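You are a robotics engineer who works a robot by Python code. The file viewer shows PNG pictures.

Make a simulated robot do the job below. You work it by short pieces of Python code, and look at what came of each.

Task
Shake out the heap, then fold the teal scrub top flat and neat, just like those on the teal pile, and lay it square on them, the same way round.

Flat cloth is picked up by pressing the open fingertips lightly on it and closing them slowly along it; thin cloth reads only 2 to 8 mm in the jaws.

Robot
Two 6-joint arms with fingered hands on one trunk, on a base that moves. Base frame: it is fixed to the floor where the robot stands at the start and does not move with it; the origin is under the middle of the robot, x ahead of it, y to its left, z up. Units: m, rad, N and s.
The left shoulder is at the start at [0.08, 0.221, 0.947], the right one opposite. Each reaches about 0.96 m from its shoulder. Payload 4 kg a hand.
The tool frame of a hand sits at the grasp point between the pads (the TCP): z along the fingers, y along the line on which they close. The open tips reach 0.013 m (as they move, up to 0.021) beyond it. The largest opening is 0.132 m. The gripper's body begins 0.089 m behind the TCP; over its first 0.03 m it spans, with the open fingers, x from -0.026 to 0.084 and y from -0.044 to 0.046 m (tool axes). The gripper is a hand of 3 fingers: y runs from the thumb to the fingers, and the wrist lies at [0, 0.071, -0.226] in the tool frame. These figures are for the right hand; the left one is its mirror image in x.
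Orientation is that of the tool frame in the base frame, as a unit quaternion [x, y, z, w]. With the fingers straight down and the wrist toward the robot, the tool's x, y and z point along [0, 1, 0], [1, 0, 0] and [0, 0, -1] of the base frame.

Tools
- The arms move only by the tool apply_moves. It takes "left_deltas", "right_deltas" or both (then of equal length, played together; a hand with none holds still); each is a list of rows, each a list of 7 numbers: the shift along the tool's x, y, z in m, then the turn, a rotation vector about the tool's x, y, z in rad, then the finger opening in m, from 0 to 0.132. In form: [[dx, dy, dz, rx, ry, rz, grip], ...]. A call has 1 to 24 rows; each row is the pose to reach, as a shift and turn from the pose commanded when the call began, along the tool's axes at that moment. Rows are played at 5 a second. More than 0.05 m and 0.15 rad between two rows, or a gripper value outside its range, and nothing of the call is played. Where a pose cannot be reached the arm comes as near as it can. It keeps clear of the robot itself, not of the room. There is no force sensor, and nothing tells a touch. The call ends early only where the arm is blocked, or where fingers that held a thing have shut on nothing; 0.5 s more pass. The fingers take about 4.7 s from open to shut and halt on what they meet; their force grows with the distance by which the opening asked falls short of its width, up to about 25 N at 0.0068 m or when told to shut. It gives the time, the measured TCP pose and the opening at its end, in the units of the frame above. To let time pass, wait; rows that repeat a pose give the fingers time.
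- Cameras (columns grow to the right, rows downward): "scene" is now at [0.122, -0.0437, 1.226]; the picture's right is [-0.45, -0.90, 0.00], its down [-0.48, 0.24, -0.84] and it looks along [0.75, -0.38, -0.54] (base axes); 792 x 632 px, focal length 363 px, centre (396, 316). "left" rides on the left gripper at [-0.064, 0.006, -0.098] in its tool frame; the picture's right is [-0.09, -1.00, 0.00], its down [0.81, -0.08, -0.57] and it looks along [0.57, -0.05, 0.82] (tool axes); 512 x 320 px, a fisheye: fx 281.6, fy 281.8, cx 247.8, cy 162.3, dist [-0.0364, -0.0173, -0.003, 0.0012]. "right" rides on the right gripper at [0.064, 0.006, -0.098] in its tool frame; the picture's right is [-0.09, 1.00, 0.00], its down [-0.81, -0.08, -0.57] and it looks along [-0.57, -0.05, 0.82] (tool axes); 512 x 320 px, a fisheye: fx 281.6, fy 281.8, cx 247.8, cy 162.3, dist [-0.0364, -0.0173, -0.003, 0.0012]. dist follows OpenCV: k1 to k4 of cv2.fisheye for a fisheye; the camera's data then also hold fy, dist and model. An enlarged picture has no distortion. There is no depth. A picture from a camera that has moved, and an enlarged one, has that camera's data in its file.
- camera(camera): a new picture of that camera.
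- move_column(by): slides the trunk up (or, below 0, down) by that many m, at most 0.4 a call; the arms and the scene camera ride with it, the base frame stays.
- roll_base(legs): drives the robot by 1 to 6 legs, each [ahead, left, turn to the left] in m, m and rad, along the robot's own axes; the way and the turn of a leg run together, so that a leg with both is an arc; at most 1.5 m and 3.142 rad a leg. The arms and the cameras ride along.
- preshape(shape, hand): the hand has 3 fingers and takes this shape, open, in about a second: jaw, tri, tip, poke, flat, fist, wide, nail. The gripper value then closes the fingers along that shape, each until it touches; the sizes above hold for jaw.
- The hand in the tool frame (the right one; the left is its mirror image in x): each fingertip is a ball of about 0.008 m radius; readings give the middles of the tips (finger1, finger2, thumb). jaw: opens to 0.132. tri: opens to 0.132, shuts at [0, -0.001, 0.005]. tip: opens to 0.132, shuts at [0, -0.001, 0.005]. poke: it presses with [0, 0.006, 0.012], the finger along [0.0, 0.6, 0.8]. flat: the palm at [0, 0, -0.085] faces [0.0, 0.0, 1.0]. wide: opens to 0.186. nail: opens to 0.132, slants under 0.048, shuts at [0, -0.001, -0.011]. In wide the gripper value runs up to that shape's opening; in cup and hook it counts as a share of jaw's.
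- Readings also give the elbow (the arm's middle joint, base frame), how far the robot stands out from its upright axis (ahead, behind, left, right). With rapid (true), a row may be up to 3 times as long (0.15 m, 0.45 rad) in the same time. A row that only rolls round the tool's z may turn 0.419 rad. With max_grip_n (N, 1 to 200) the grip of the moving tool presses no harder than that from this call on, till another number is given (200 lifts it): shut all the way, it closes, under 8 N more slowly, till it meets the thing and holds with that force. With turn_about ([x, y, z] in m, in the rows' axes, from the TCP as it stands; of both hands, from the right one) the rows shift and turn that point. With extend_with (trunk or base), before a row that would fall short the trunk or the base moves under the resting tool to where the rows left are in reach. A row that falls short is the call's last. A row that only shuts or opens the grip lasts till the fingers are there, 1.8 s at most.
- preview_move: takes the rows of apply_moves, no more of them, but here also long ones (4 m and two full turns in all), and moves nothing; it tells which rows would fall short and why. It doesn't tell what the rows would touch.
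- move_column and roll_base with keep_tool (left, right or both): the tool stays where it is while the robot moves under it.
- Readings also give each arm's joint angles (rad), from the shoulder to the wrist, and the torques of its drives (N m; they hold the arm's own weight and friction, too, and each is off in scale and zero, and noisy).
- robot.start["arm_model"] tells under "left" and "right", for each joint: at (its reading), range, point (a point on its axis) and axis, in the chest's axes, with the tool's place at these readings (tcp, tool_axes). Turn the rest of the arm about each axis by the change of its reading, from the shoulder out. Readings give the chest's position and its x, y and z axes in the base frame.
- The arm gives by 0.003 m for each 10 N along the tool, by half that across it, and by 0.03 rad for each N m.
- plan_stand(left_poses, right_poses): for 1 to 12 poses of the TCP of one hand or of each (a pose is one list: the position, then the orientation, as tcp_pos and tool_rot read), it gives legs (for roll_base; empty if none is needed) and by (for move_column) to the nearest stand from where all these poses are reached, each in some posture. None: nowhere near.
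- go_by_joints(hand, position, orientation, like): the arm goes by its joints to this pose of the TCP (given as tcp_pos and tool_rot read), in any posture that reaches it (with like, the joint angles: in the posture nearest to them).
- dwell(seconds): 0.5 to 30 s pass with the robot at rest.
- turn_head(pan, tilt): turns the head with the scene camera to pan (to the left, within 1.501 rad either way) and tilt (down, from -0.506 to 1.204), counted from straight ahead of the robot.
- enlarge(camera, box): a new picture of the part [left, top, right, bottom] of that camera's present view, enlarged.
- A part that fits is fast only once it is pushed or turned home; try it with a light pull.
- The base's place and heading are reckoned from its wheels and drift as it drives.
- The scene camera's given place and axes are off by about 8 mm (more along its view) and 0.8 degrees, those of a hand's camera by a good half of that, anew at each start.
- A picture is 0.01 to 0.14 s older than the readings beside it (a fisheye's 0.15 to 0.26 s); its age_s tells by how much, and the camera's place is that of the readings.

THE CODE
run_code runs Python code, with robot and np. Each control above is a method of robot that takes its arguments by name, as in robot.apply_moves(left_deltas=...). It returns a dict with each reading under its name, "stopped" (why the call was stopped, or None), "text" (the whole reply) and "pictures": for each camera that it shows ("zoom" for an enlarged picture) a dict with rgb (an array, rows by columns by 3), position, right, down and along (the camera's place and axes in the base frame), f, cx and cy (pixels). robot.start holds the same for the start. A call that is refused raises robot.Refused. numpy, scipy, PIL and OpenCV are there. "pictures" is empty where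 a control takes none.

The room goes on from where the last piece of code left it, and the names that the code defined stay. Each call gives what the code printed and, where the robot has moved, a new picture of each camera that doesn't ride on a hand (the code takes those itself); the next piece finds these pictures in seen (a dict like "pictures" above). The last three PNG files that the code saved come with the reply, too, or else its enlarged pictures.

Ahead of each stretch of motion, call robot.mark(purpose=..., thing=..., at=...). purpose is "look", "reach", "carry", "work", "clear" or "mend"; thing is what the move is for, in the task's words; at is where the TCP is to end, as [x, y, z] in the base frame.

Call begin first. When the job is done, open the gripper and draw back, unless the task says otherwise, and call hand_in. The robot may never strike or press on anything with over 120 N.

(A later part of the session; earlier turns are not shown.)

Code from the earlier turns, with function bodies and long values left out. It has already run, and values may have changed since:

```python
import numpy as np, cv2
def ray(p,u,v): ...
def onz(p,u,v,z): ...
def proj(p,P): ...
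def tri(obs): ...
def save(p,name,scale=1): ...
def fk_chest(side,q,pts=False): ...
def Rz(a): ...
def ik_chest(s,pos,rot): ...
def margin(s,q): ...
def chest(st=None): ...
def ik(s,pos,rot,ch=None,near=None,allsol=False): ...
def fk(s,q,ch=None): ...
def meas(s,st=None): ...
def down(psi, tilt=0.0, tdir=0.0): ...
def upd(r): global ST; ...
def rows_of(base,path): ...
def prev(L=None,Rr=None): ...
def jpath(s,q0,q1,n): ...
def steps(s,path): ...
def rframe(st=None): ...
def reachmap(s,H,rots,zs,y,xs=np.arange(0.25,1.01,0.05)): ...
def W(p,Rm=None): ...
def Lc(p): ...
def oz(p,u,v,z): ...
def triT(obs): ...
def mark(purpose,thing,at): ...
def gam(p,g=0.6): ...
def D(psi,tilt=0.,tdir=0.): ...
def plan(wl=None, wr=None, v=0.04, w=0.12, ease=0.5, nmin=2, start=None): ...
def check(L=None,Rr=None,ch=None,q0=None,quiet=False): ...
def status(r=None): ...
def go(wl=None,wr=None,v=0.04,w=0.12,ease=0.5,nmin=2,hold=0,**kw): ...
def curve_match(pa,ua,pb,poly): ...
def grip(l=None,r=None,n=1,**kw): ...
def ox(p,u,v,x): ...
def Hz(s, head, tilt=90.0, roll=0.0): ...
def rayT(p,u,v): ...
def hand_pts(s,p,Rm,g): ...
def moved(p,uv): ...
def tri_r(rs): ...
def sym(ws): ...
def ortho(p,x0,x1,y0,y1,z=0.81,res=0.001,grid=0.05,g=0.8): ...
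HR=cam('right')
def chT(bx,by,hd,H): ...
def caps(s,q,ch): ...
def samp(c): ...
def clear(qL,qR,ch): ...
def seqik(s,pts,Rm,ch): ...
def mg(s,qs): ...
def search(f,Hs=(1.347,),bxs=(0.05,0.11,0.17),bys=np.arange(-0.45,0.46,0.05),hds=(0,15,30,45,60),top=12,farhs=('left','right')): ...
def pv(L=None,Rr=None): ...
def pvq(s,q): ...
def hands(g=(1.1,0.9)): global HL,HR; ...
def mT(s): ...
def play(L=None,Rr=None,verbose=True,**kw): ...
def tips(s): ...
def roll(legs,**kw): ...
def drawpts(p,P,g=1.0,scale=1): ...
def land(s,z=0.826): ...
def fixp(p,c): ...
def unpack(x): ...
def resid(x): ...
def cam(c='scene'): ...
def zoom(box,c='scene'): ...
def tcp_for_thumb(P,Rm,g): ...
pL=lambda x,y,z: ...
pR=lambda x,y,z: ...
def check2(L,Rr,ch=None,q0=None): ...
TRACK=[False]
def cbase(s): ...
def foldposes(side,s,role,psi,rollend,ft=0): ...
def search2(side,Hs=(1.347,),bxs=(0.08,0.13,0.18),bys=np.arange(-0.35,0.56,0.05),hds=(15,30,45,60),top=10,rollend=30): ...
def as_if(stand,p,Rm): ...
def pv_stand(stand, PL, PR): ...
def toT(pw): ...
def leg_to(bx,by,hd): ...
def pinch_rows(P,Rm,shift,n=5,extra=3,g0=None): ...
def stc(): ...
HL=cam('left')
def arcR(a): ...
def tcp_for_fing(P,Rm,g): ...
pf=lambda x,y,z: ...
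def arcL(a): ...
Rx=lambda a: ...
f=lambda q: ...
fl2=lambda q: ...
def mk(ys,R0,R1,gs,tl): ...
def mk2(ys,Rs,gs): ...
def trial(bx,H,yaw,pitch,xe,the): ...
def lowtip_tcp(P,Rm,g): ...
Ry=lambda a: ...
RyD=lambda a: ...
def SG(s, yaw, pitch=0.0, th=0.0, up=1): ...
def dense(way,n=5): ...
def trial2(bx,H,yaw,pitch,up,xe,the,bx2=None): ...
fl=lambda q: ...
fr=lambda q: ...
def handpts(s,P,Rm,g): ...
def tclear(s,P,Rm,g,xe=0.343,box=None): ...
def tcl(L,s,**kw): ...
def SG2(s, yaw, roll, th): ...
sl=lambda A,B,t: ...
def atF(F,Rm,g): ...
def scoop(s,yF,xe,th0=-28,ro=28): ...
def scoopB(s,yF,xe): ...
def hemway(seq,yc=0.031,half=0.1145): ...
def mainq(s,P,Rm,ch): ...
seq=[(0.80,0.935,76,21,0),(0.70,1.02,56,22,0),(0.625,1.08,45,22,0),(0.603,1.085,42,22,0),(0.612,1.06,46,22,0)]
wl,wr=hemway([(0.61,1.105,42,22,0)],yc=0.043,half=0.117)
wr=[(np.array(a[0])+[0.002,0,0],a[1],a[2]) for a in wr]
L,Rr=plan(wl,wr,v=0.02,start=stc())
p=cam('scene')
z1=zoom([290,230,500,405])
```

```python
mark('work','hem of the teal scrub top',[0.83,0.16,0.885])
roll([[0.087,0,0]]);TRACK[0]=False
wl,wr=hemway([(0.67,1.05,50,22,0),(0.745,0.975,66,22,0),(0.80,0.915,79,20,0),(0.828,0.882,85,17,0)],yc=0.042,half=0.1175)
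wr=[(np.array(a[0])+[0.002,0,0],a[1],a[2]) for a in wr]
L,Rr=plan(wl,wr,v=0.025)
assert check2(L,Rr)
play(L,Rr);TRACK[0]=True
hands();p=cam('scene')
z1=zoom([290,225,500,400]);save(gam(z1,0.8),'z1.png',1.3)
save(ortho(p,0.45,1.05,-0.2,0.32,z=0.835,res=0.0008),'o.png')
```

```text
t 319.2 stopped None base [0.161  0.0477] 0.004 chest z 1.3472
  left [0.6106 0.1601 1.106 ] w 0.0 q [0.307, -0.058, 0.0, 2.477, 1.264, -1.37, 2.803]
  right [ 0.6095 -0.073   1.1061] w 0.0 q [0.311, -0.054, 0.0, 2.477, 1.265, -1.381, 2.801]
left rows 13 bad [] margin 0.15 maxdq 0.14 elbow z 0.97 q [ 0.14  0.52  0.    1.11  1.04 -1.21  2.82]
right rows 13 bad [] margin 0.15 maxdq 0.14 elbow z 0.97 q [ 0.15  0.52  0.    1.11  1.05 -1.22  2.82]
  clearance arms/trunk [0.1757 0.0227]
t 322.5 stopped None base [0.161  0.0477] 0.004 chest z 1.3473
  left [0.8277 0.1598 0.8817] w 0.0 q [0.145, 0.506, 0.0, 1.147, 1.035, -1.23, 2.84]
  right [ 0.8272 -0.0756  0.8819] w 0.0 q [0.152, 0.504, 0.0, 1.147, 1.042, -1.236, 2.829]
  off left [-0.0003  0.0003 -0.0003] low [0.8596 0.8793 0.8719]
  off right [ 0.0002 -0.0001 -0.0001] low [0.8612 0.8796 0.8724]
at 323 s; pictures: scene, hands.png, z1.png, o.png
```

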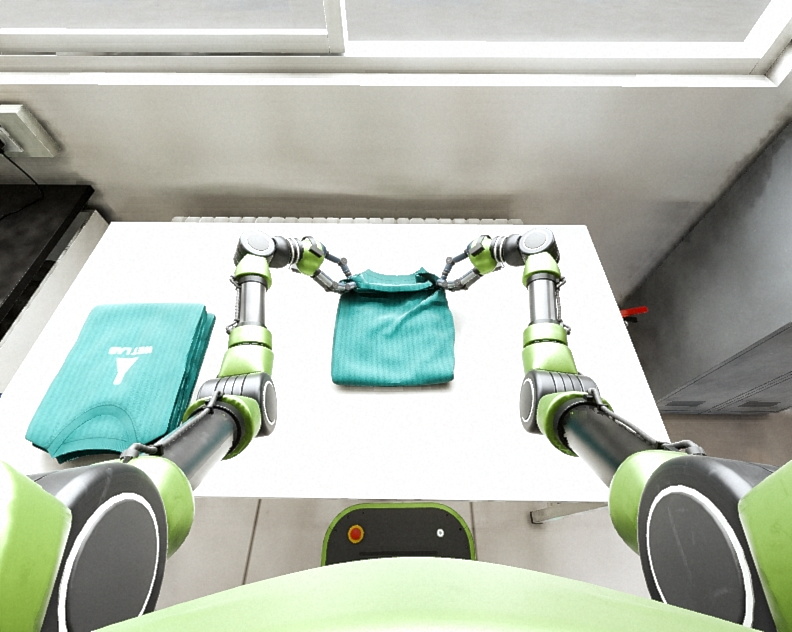

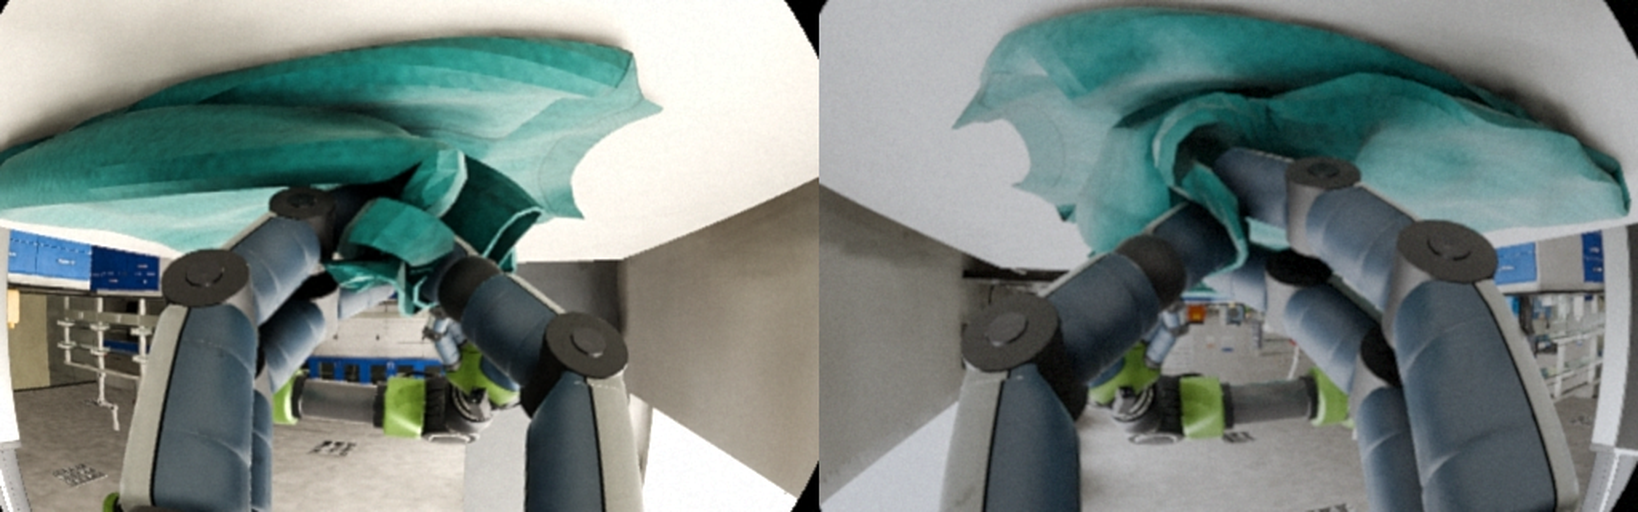

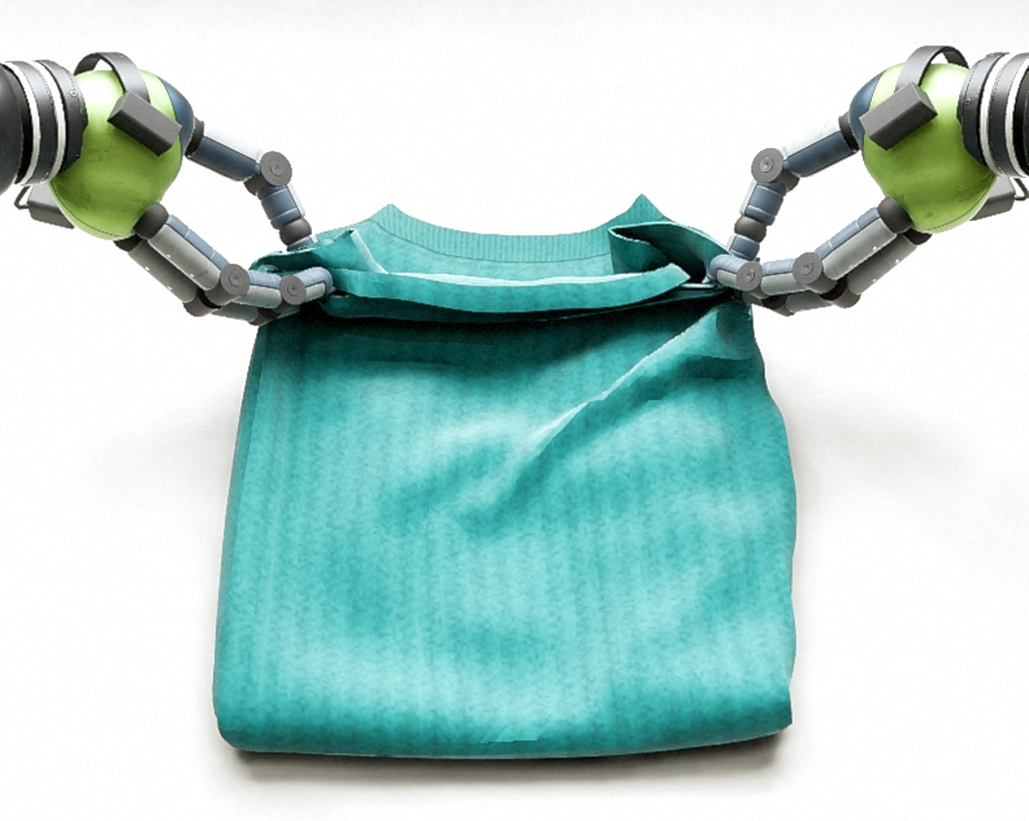

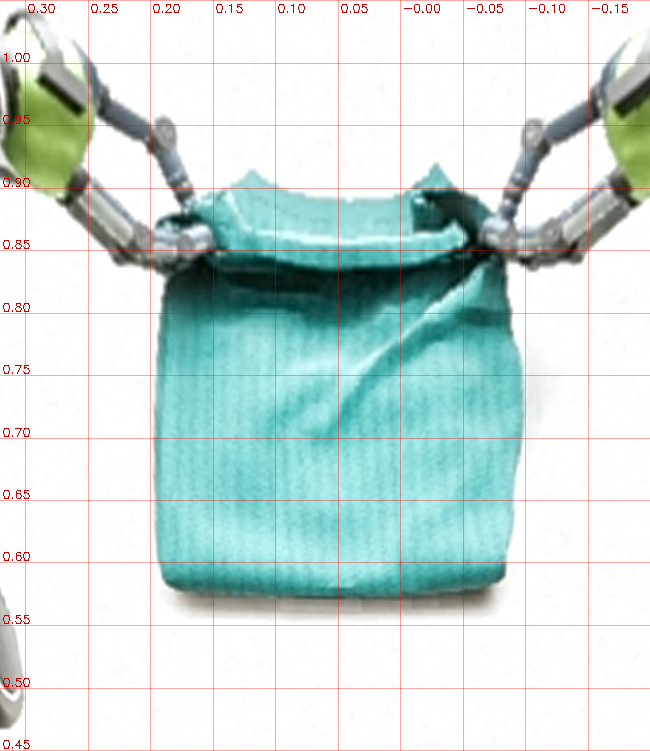

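```python
wl=[([0.846,0.157,0.859],SG2('left',50,16,90),0.0)];wr=[([0.857,-0.079,0.859],SG2('right',50,16,90),0.0)]
L,Rr=plan(wl,wr,v=0.01,start=stc())
assert check2(L,Rr)
print(tcl(L,'left'),tcl(Rr,'right'))
play(L,Rr)
hands();p=cam('scene')
z1=zoom([290,225,500,400]);save(gam(z1,0.8),'z1.png',1.3)
save(ortho(p,0.45,1.05,-0.2,0.32,z=0.84,res=0.0008),'o.png')
```

```text
left rows 4 bad [] margin 0.18 maxdq 0.07 elbow z 1.04 q [ 0.13  0.62  0.    0.89  1.04 -1.17  2.8 ]
right rows 4 bad [] margin 0.19 maxdq 0.10 elbow z 1.05 q [ 0.15  0.67  0.    0.79  1.06 -1.16  2.75]
  clearance arms/trunk [0.1788 0.0779]
((0.0156, 12), 3) ((0.0156, 8), 3)
t 324.0 stopped None base [0.161  0.0477] 0.004 chest z 1.3473
  left [0.8459 0.1569 0.8588] w 0.0 q [0.133, 0.611, 0.0, 0.908, 1.037, -1.183, 2.81]
  right [ 0.8574 -0.079   0.8584] w 0.0 q [0.147, 0.665, 0.0, 0.815, 1.049, -1.173, 2.765]
  off left [-0.0001 -0.0001 -0.0002] low [0.8372 0.8573 0.8485]
  off right [ 0.0004  0.     -0.0006] low [0.838  0.8562 0.8484]
at 324 s; pictures: scene, hands.png, z1.png, o.png
```

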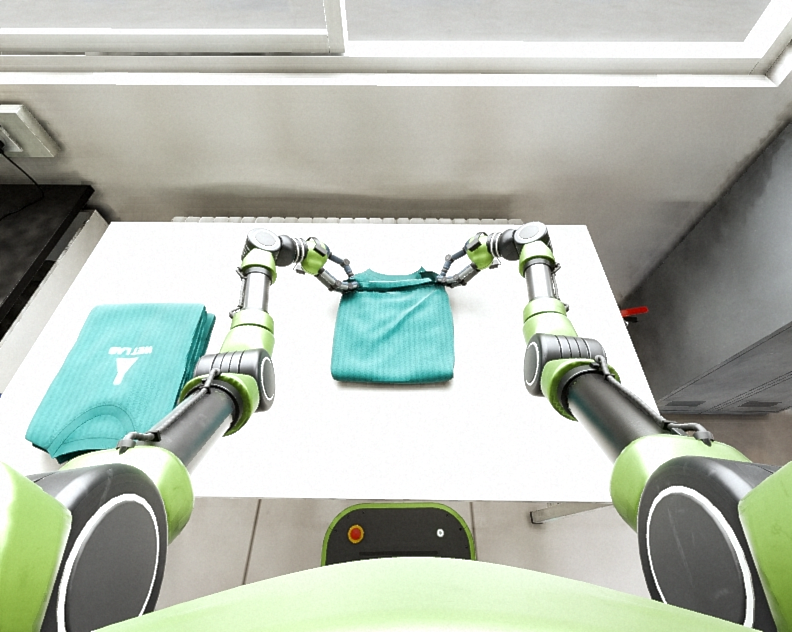

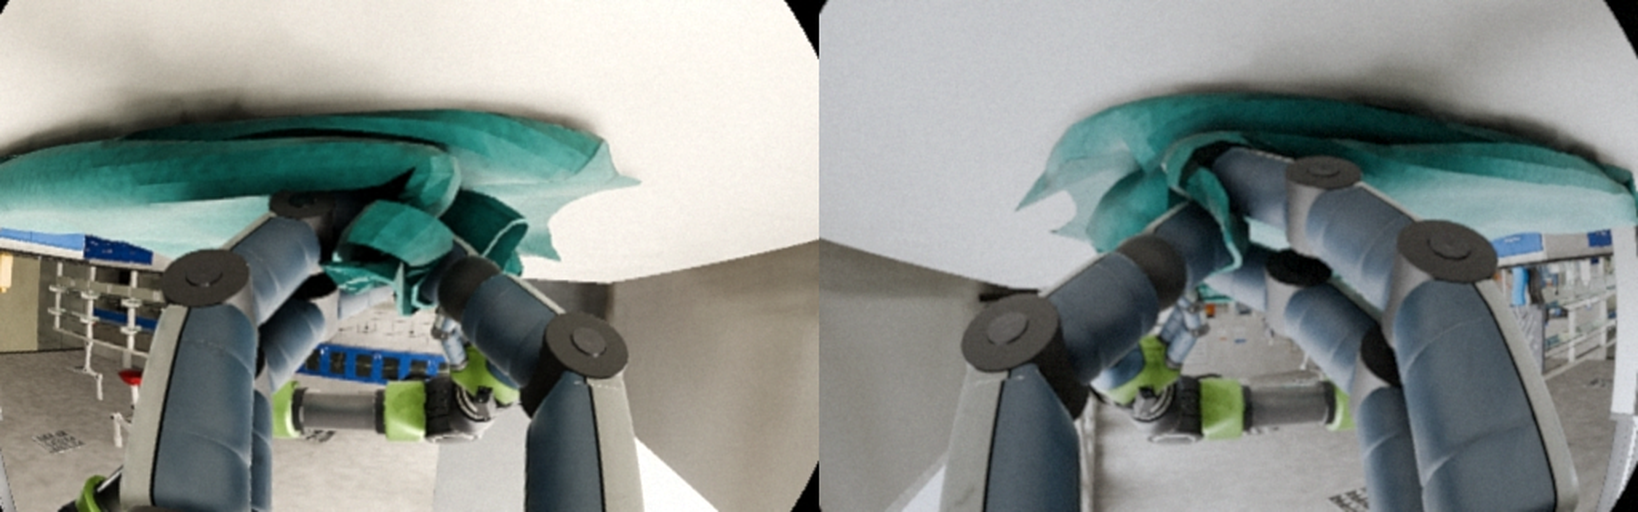

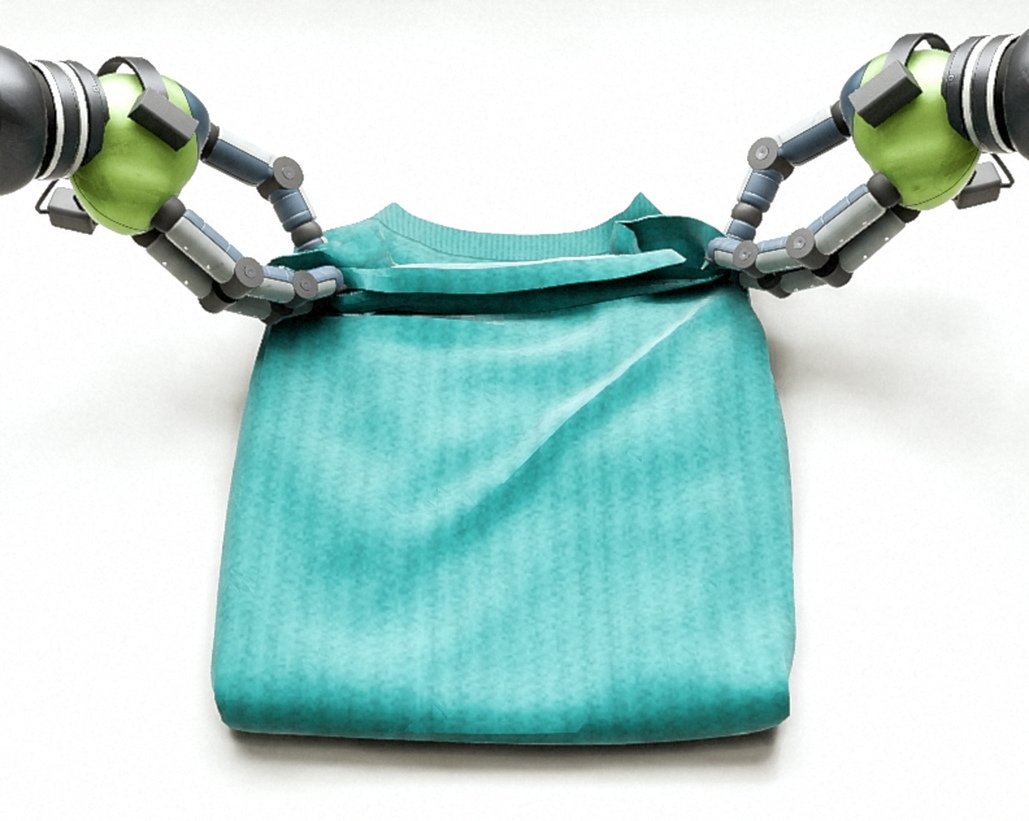

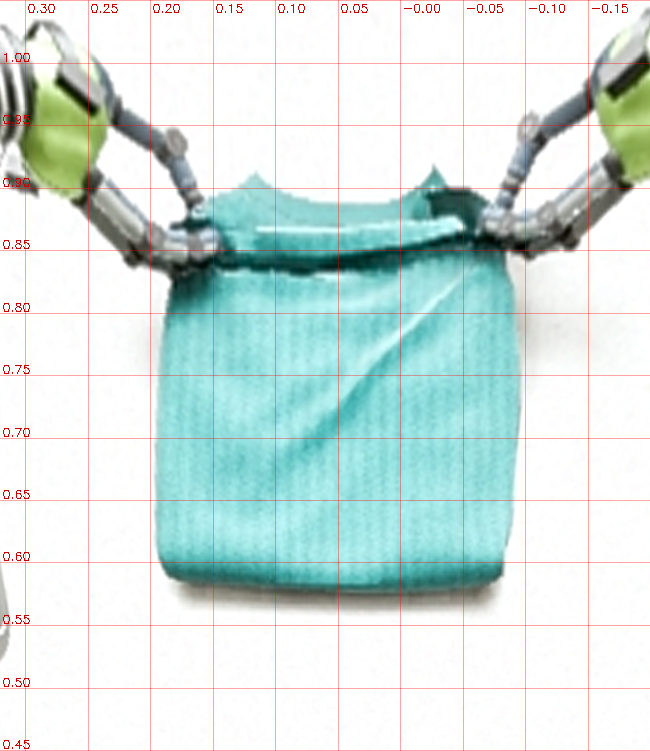

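```python
S=stc()
RLe=SG2('left',50,16,92);RRe=SG2('right',50,16,92)
wl=[([0.851,0.157,0.862],RLe,0.03)];wr=[([0.857,-0.078,0.862],RRe,0.03)]
L,Rr=plan(wl,wr,v=0.01,start=S,nmin=6)
L=[(a[0],a[1],0.03) for a in L];Rr=[(a[0],a[1],0.03) for a in Rr]
assert check2(L,Rr)
mark('clear','hem of the teal scrub top',wl[-1][0])
play(L,Rr)
hands();p=cam('scene')
z1=zoom([310,235,480,330]);save(gam(z1,0.8),'z1.png',1.5)
print(tips('left'),tips('right'))
```

```text
left rows 6 bad [] margin 0.19 maxdq 0.03 elbow z 1.07 q [ 0.13  0.66  0.    0.83  1.03 -1.18  2.82]
right rows 6 bad [] margin 0.22 maxdq 0.03 elbow z 1.08 q [ 0.14  0.69  0.    0.77  1.04 -1.17  2.78]
  clearance arms/trunk [0.1789 0.0874]
t 326.8 stopped None base [0.161  0.0477] 0.004 chest z 1.3473
  left [0.8511 0.1571 0.8615] w 0.023 q [0.131, 0.651, 0.0, 0.848, 1.026, -1.189, 2.824]
  right [ 0.8571 -0.0775  0.8617] w 0.0261 q [0.143, 0.681, 0.0, 0.799, 1.03, -1.187, 2.8]
  off left [ 0.0001  0.0001 -0.0005] low [0.8413 0.8604 0.8515]
  off right [ 0.0001  0.0005 -0.0003] low [0.8418 0.8602 0.8511]
[[0.8347 0.1659 0.8493]
 [0.8314 0.1499 0.8684]
 [0.8693 0.1492 0.8595]] [[ 0.8397 -0.0865  0.8498]
 [ 0.8351 -0.0721  0.8682]
 [ 0.8764 -0.0698  0.8591]]
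at 327 s; pictures: scene, hands.png, z1.png
```

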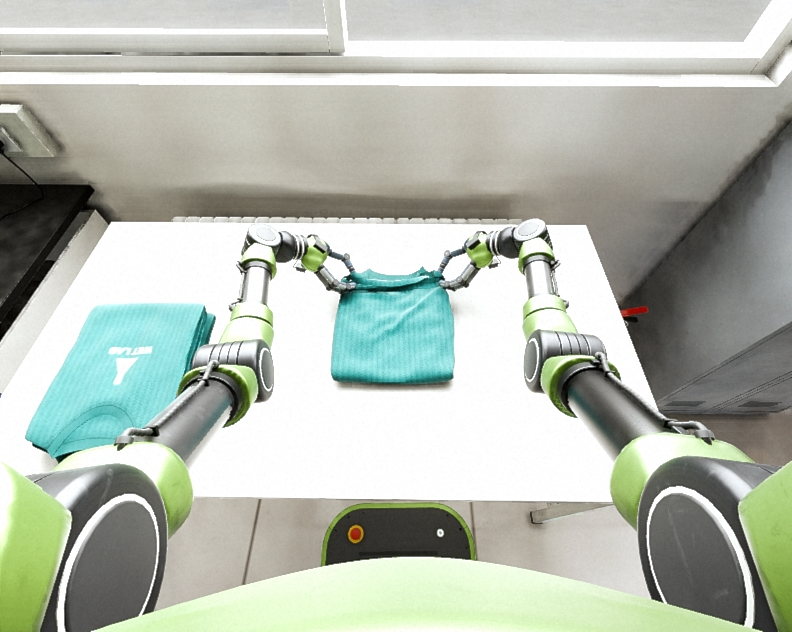

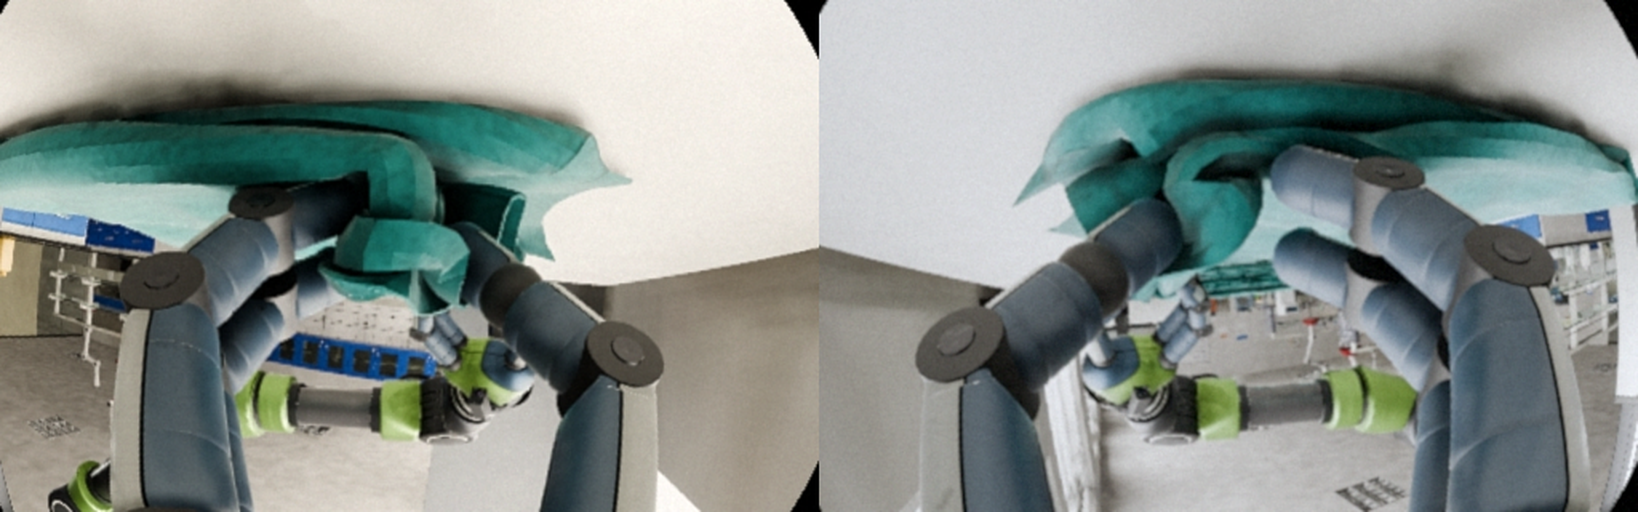

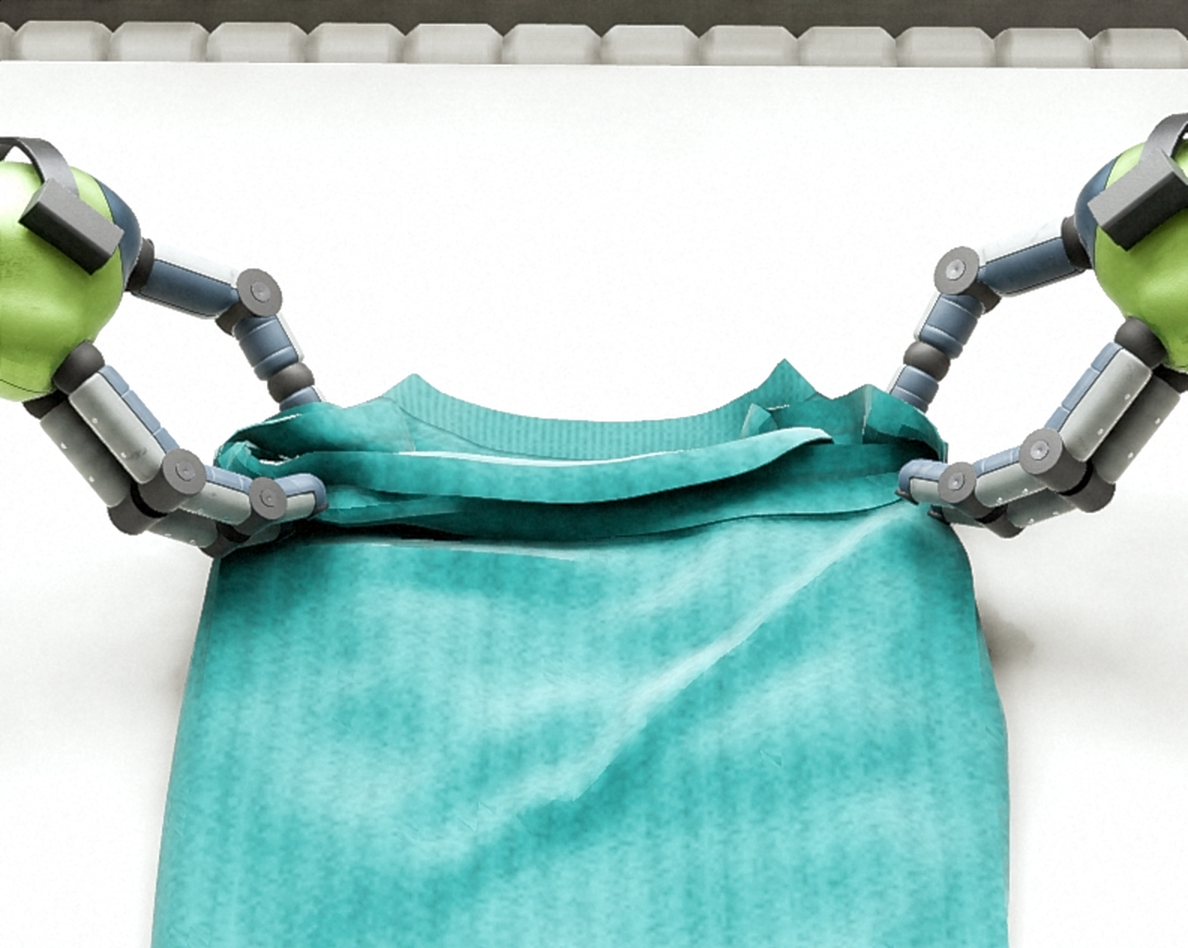

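```python
S=stc();g=0.03
def fw(s,y):
    sg=1 if s=='left' else -1
    return [atF([0.845,y,0.862],SG2(s,46,14,85),g),atF([0.868,y,0.858],SG2(s,40,10,74),g),atF([0.888,y,0.856],SG2(s,36,8,66),g),atF([0.888,y,0.885],SG2(s,36,8,62),g),atF([0.84,y-sg*0.01,0.915],SG2(s,30,8,62),g)]
wl=fw('left',0.154);wr=fw('right',-0.074)
L,Rr=plan(wl,wr,v=0.015,start=S)
print(len(L),check2(L,Rr),tcl(L,'left'),tcl(Rr,'right'))
for a in wl:
    Q,r_=handpts('left',*a);print(np.round(a[0],3),'f',np.round(Q[[8,12]],3).tolist(),'th',np.round(Q[16],3))
```

```text
left rows 13 bad [] margin 0.13 maxdq 0.09 elbow z 1.00 q [ 0.    0.28  0.    1.63  0.69 -0.83  2.88]
right rows 13 bad [] margin 0.14 maxdq 0.09 elbow z 1.00 q [ 0.02  0.28  0.    1.63  0.71 -0.84  2.86]
  clearance arms/trunk [0.1362 0.0424]
13 True ((0.0193, 12), 5) ((0.0193, 8), 5)
[0.868 0.152 0.867] f [[0.842, 0.146, 0.87], [0.848, 0.162, 0.854]] th [0.89  0.144 0.867]
[0.889 0.153 0.868] f [[0.864, 0.145, 0.865], [0.872, 0.163, 0.851]] th [0.911 0.147 0.871]
[0.908 0.154 0.869] f [[0.884, 0.144, 0.862], [0.892, 0.164, 0.85]] th [0.929 0.148 0.875]
[0.907 0.154 0.899] f [[0.883, 0.144, 0.891], [0.893, 0.164, 0.879]] th [0.928 0.148 0.907]
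[0.858 0.143 0.93 ] f [[0.836, 0.134, 0.92], [0.844, 0.154, 0.91]] th [0.88  0.138 0.937]
at 327 s; pictures: none, as the robot has not moved
```

```python
mark('work','hem of the teal scrub top',wl[-1][0])
play(L,Rr);TRACK[0]=False
hands();p=cam('scene')
z1=zoom([310,235,480,400]);save(gam(z1,0.8),'z1.png',1.5)
save(np.hstack([ortho(HL,0.70,0.98,-0.12,0.22,z=0.838,res=0.0005,g=1.0),ortho(HR,0.70,0.98,-0.12,0.22,z=0.838,res=0.0005,g=0.8)]),'o2.png')
```

```text
t 330.1 stopped None base [0.161  0.0477] 0.004 chest z 1.3472
  left [0.8583 0.1438 0.9291] w 0.0289 q [0.002, 0.278, 0.0, 1.641, 0.691, -0.834, 2.875]
  right [ 0.8577 -0.0624  0.9292] w 0.0289 q [0.017, 0.279, 0.0, 1.639, 0.705, -0.85, 2.862]
  off left [-0.0001  0.0005 -0.0006] low [0.9008 0.9106 0.9289]
  off right [-0.0007  0.0009 -0.0005] low [0.9023 0.911  0.9291]
at 330 s; pictures: scene, hands.png, z1.png, o2.png
```

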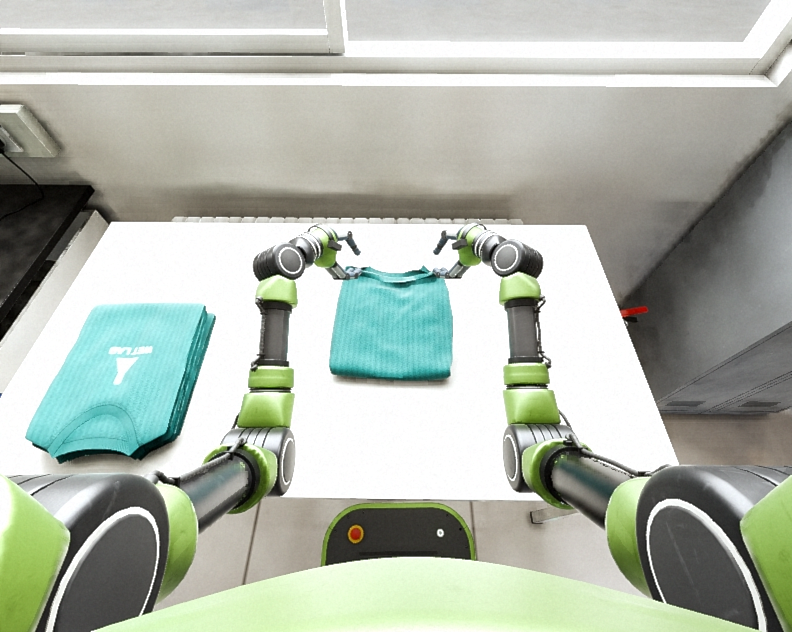

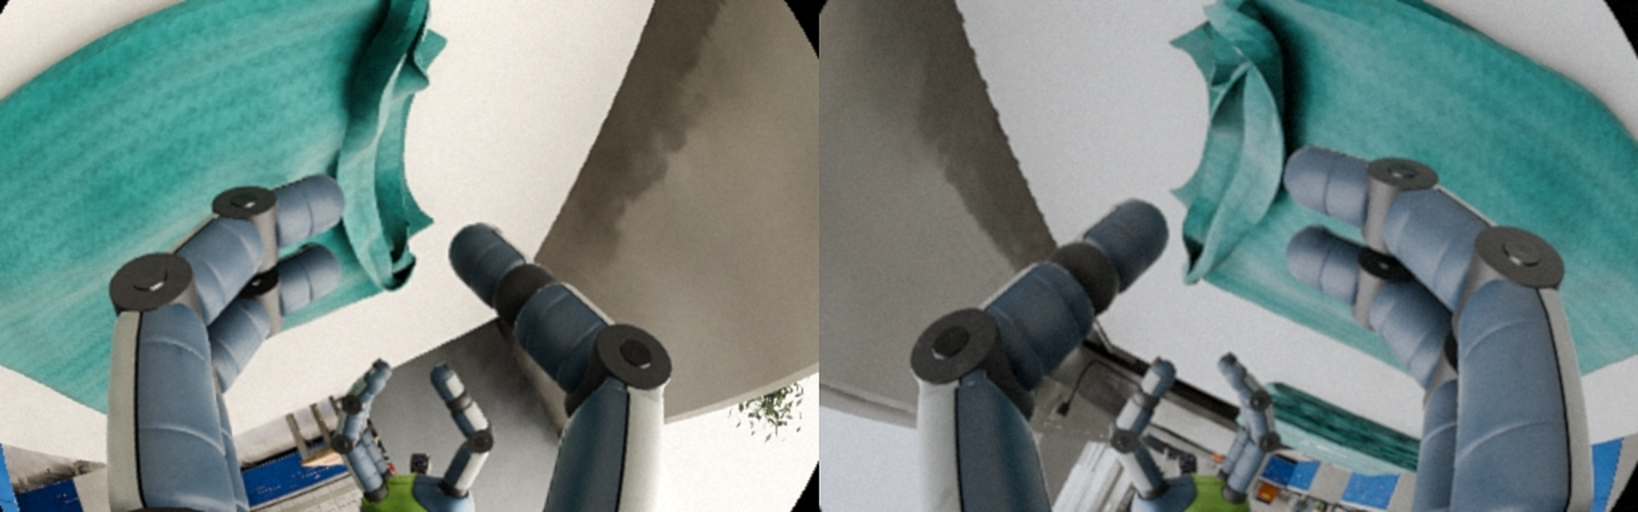

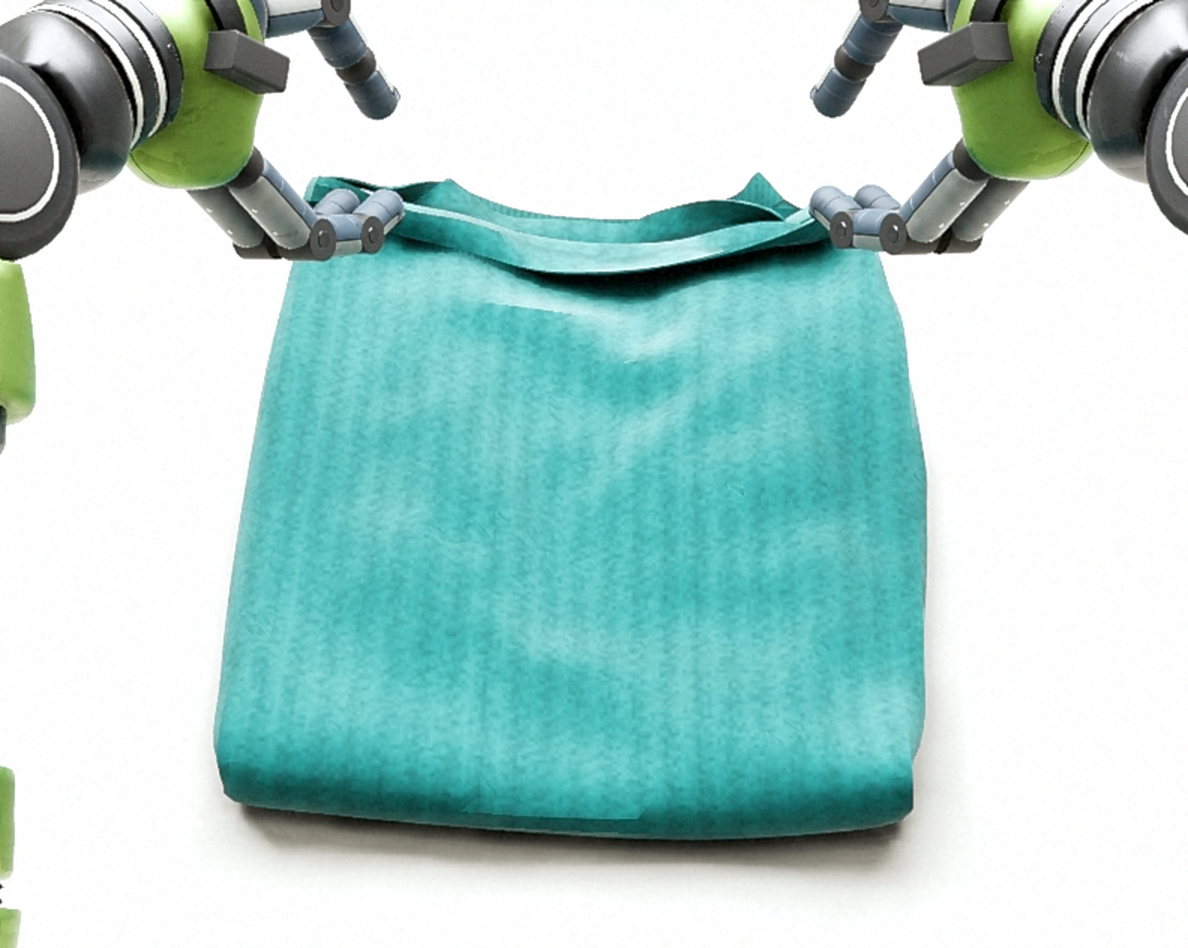

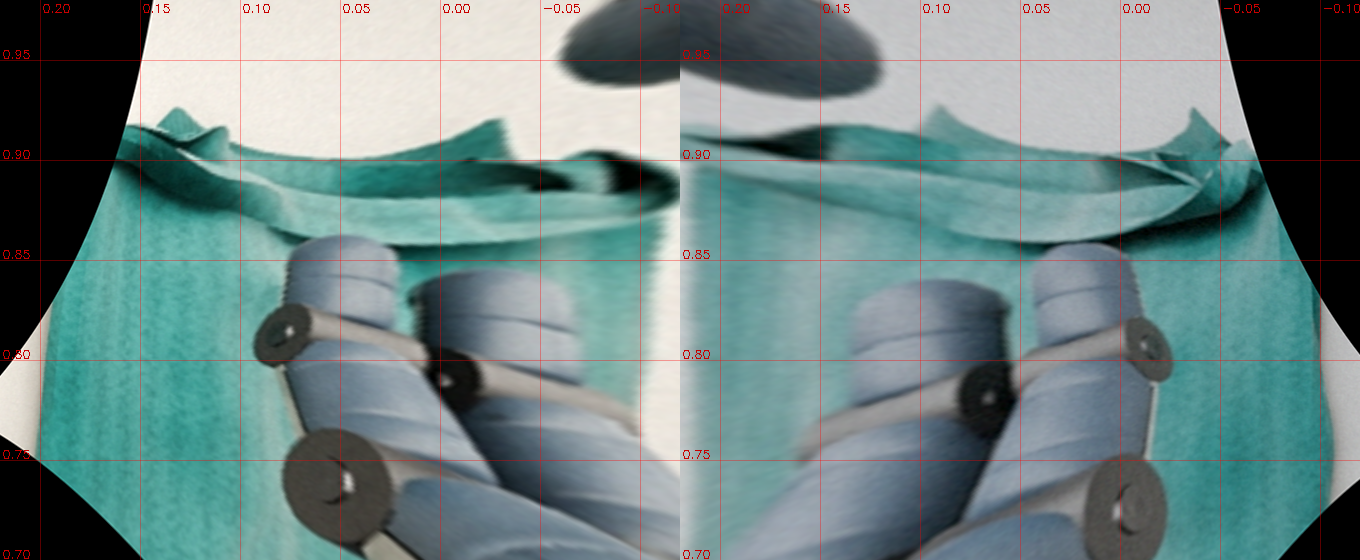

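```python
save(ortho(z1,0.52,0.98,-0.14,0.24,z=0.838,res=0.0005),'o.png')
zl=zoom([180,0,310,200],'left');zr=zoom([190,0,320,200],'right')
save(np.hstack([np.rot90(gam(zl,0.9),1),np.rot90(gam(zr,0.7),-1)]),'zz.png',1.5)
```

```text
at 330 s; pictures: o.png, zz.png
```

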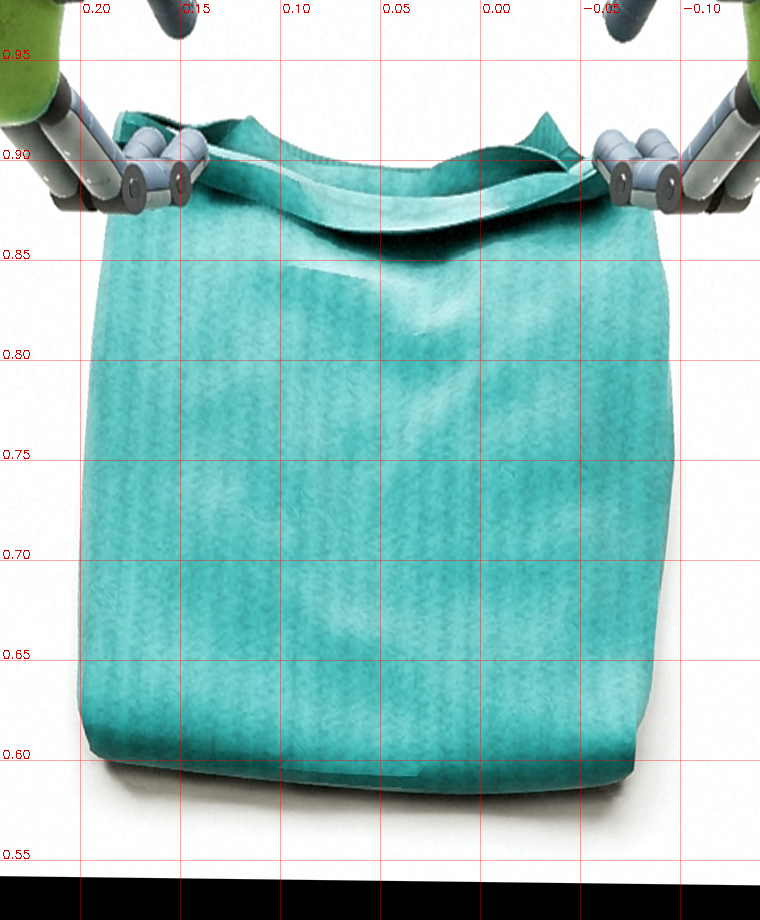

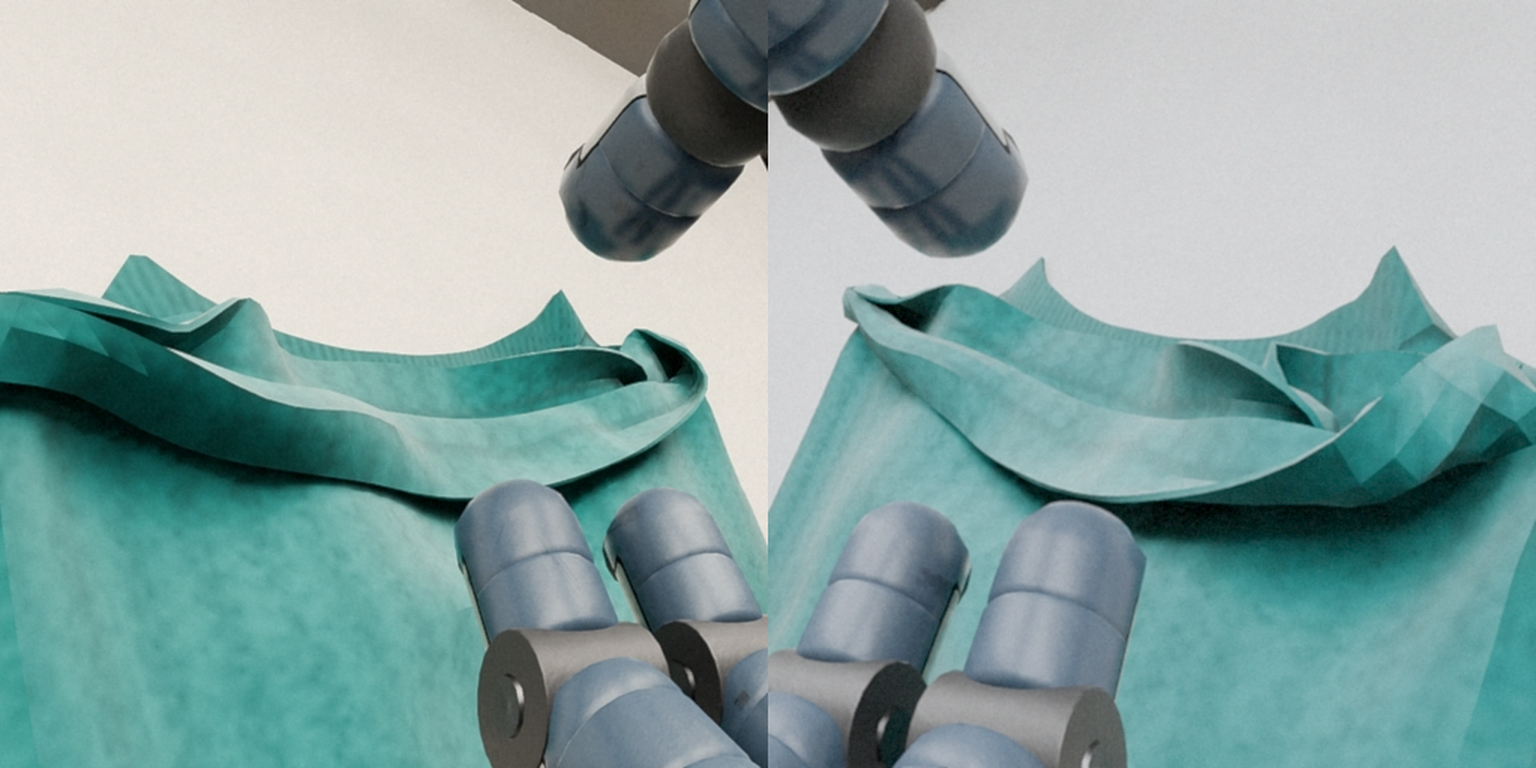

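```python
for psi in (140,150,160,170):
    o=[]
    for x,g_,ln in ((0.835,0.02,18),(0.795,0.02,18),(0.795,0.085,8)):
        Rm=D(psi,ln,psi-180)
        P=tcp_for_fing([x,0.15,0.83],Rm,g_)
        q=mainq('left',P,Rm,chest());o.append(None if q is None else np.round(q[3:],2).tolist())
    print(psi,o)
print(triT([(z1,452/1.5,180/1.5),(HL,437/1.6,35/1.6)]),triT([(z1,760/1.5,172/1.5),(HL,432/1.6,220/1.6)]),triT([(z1,760/1.5,172/1.5),(HR,(1170-819)/1.6,40/1.6)]))
print(triT([(z1,315/1.5,178/1.5),(HR,(1192-819)/1.6,280/1.6)]),triT([(z1,570/1.5,272/1.5),(HL,338/1.6,190/1.6)]))
```

```text
140 [[1.45, 0.64, -0.97, 2.38], [1.61, 0.62, -1.0, 2.41], [1.43, 0.44, -1.1, 2.55]]
150 [[1.5, 0.46, -0.87, 2.61], [1.64, 0.44, -0.91, 2.64], [1.45, 0.3, -1.04, 2.75]]
160 [[1.52, 0.23, -0.81, 2.88], [1.66, 0.21, -0.84, 2.9], [1.46, 0.14, -1.0, 2.96]]
170 [None, None, None]
(array([0.9372, 0.1162, 0.8155]), array([0.003, 0.003])) (array([ 0.9237, -0.0336,  0.8352]), array([0.0026, 0.0026])) (array([ 0.9286, -0.0343,  0.8335]), array([0.0001, 0.0001]))
(array([0.9013, 0.175 , 0.8595]), array([0.0028, 0.0028])) (array([0.8611, 0.0578, 0.841 ]), array([0.0013, 0.0013]))
at 330 s; pictures: none, as the robot has not moved
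```

```python
g=0.02
RLq=D(152,18,-28);RRq=D(-152,18,28)
fl=lambda q:(tcp_for_fing(q,RLq,g),RLq,g)
fr=lambda q:(tcp_for_fing(q,RRq,g),RRq,g)
L,Rr=plan([fl([0.822,0.156,0.865]),fl([0.825,0.157,0.842])],[fr([0.822,-0.064,0.865]),fr([0.825,-0.065,0.842])],v=0.025)
L2,R2=plan([fl([0.825,0.157,0.8312])],[fr([0.825,-0.065,0.831])],v=0.005,start={'left':L[-1],'right':Rr[-1]},nmin=2)
L3,R3=plan([fl([0.803,0.155,0.8312])],[fr([0.808,-0.066,0.831])],v=0.007,start={'left':L2[-1],'right':R2[-1]},nmin=3)
assert check2(L+L2+L3,Rr+R2+R3)
mark('mend','hem of the teal scrub top',fl([0.785,0.153,0.8312])[0])
play(L+L2+[L2[-1]]+L3,Rr+R2+[R2[-1]]+R3);TRACK[0]=True
hands()
z1=zoom([310,235,480,400]);save(ortho(z1,0.52,0.98,-0.14,0.24,z=0.838,res=0.0005),'o.png')
save(np.hstack([ortho(HL,0.70,0.98,-0.12,0.22,z=0.838,res=0.0005,g=1.0),ortho(HR,0.70,0.98,-0.12,0.22,z=0.838,res=0.0005,g=0.8)]),'o2.png')
```

```text
left rows 13 bad [] margin 0.15 maxdq 0.07 elbow z 0.99 q [-0.12  0.21  0.    1.63  0.41 -0.89  2.67]
right rows 13 bad [] margin 0.15 maxdq 0.08 elbow z 0.99 q [-0.12  0.23  0.    1.61  0.41 -0.89  2.67]
  clearance arms/trunk [0.1142 0.0311]
t 333.4 stopped None base [0.1611 0.0477] 0.004 chest z 1.3472
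  left [0.8166 0.147  0.8497] w 0.0203 q [-0.117, 0.209, 0.0, 1.635, 0.403, -0.904, 2.684]
  right [ 0.8227 -0.0586  0.8498] w 0.0207 q [-0.119, 0.223, 0.0, 1.614, 0.405, -0.894, 2.676]
  off left [-0.0002 -0.0007  0.0002] low [0.8313 0.8318 0.8447]
  off right [0.001  0.0001 0.0005] low [0.8323 0.8319 0.8443]
at 333 s; pictures: scene, hands.png, o.png, o2.png
```

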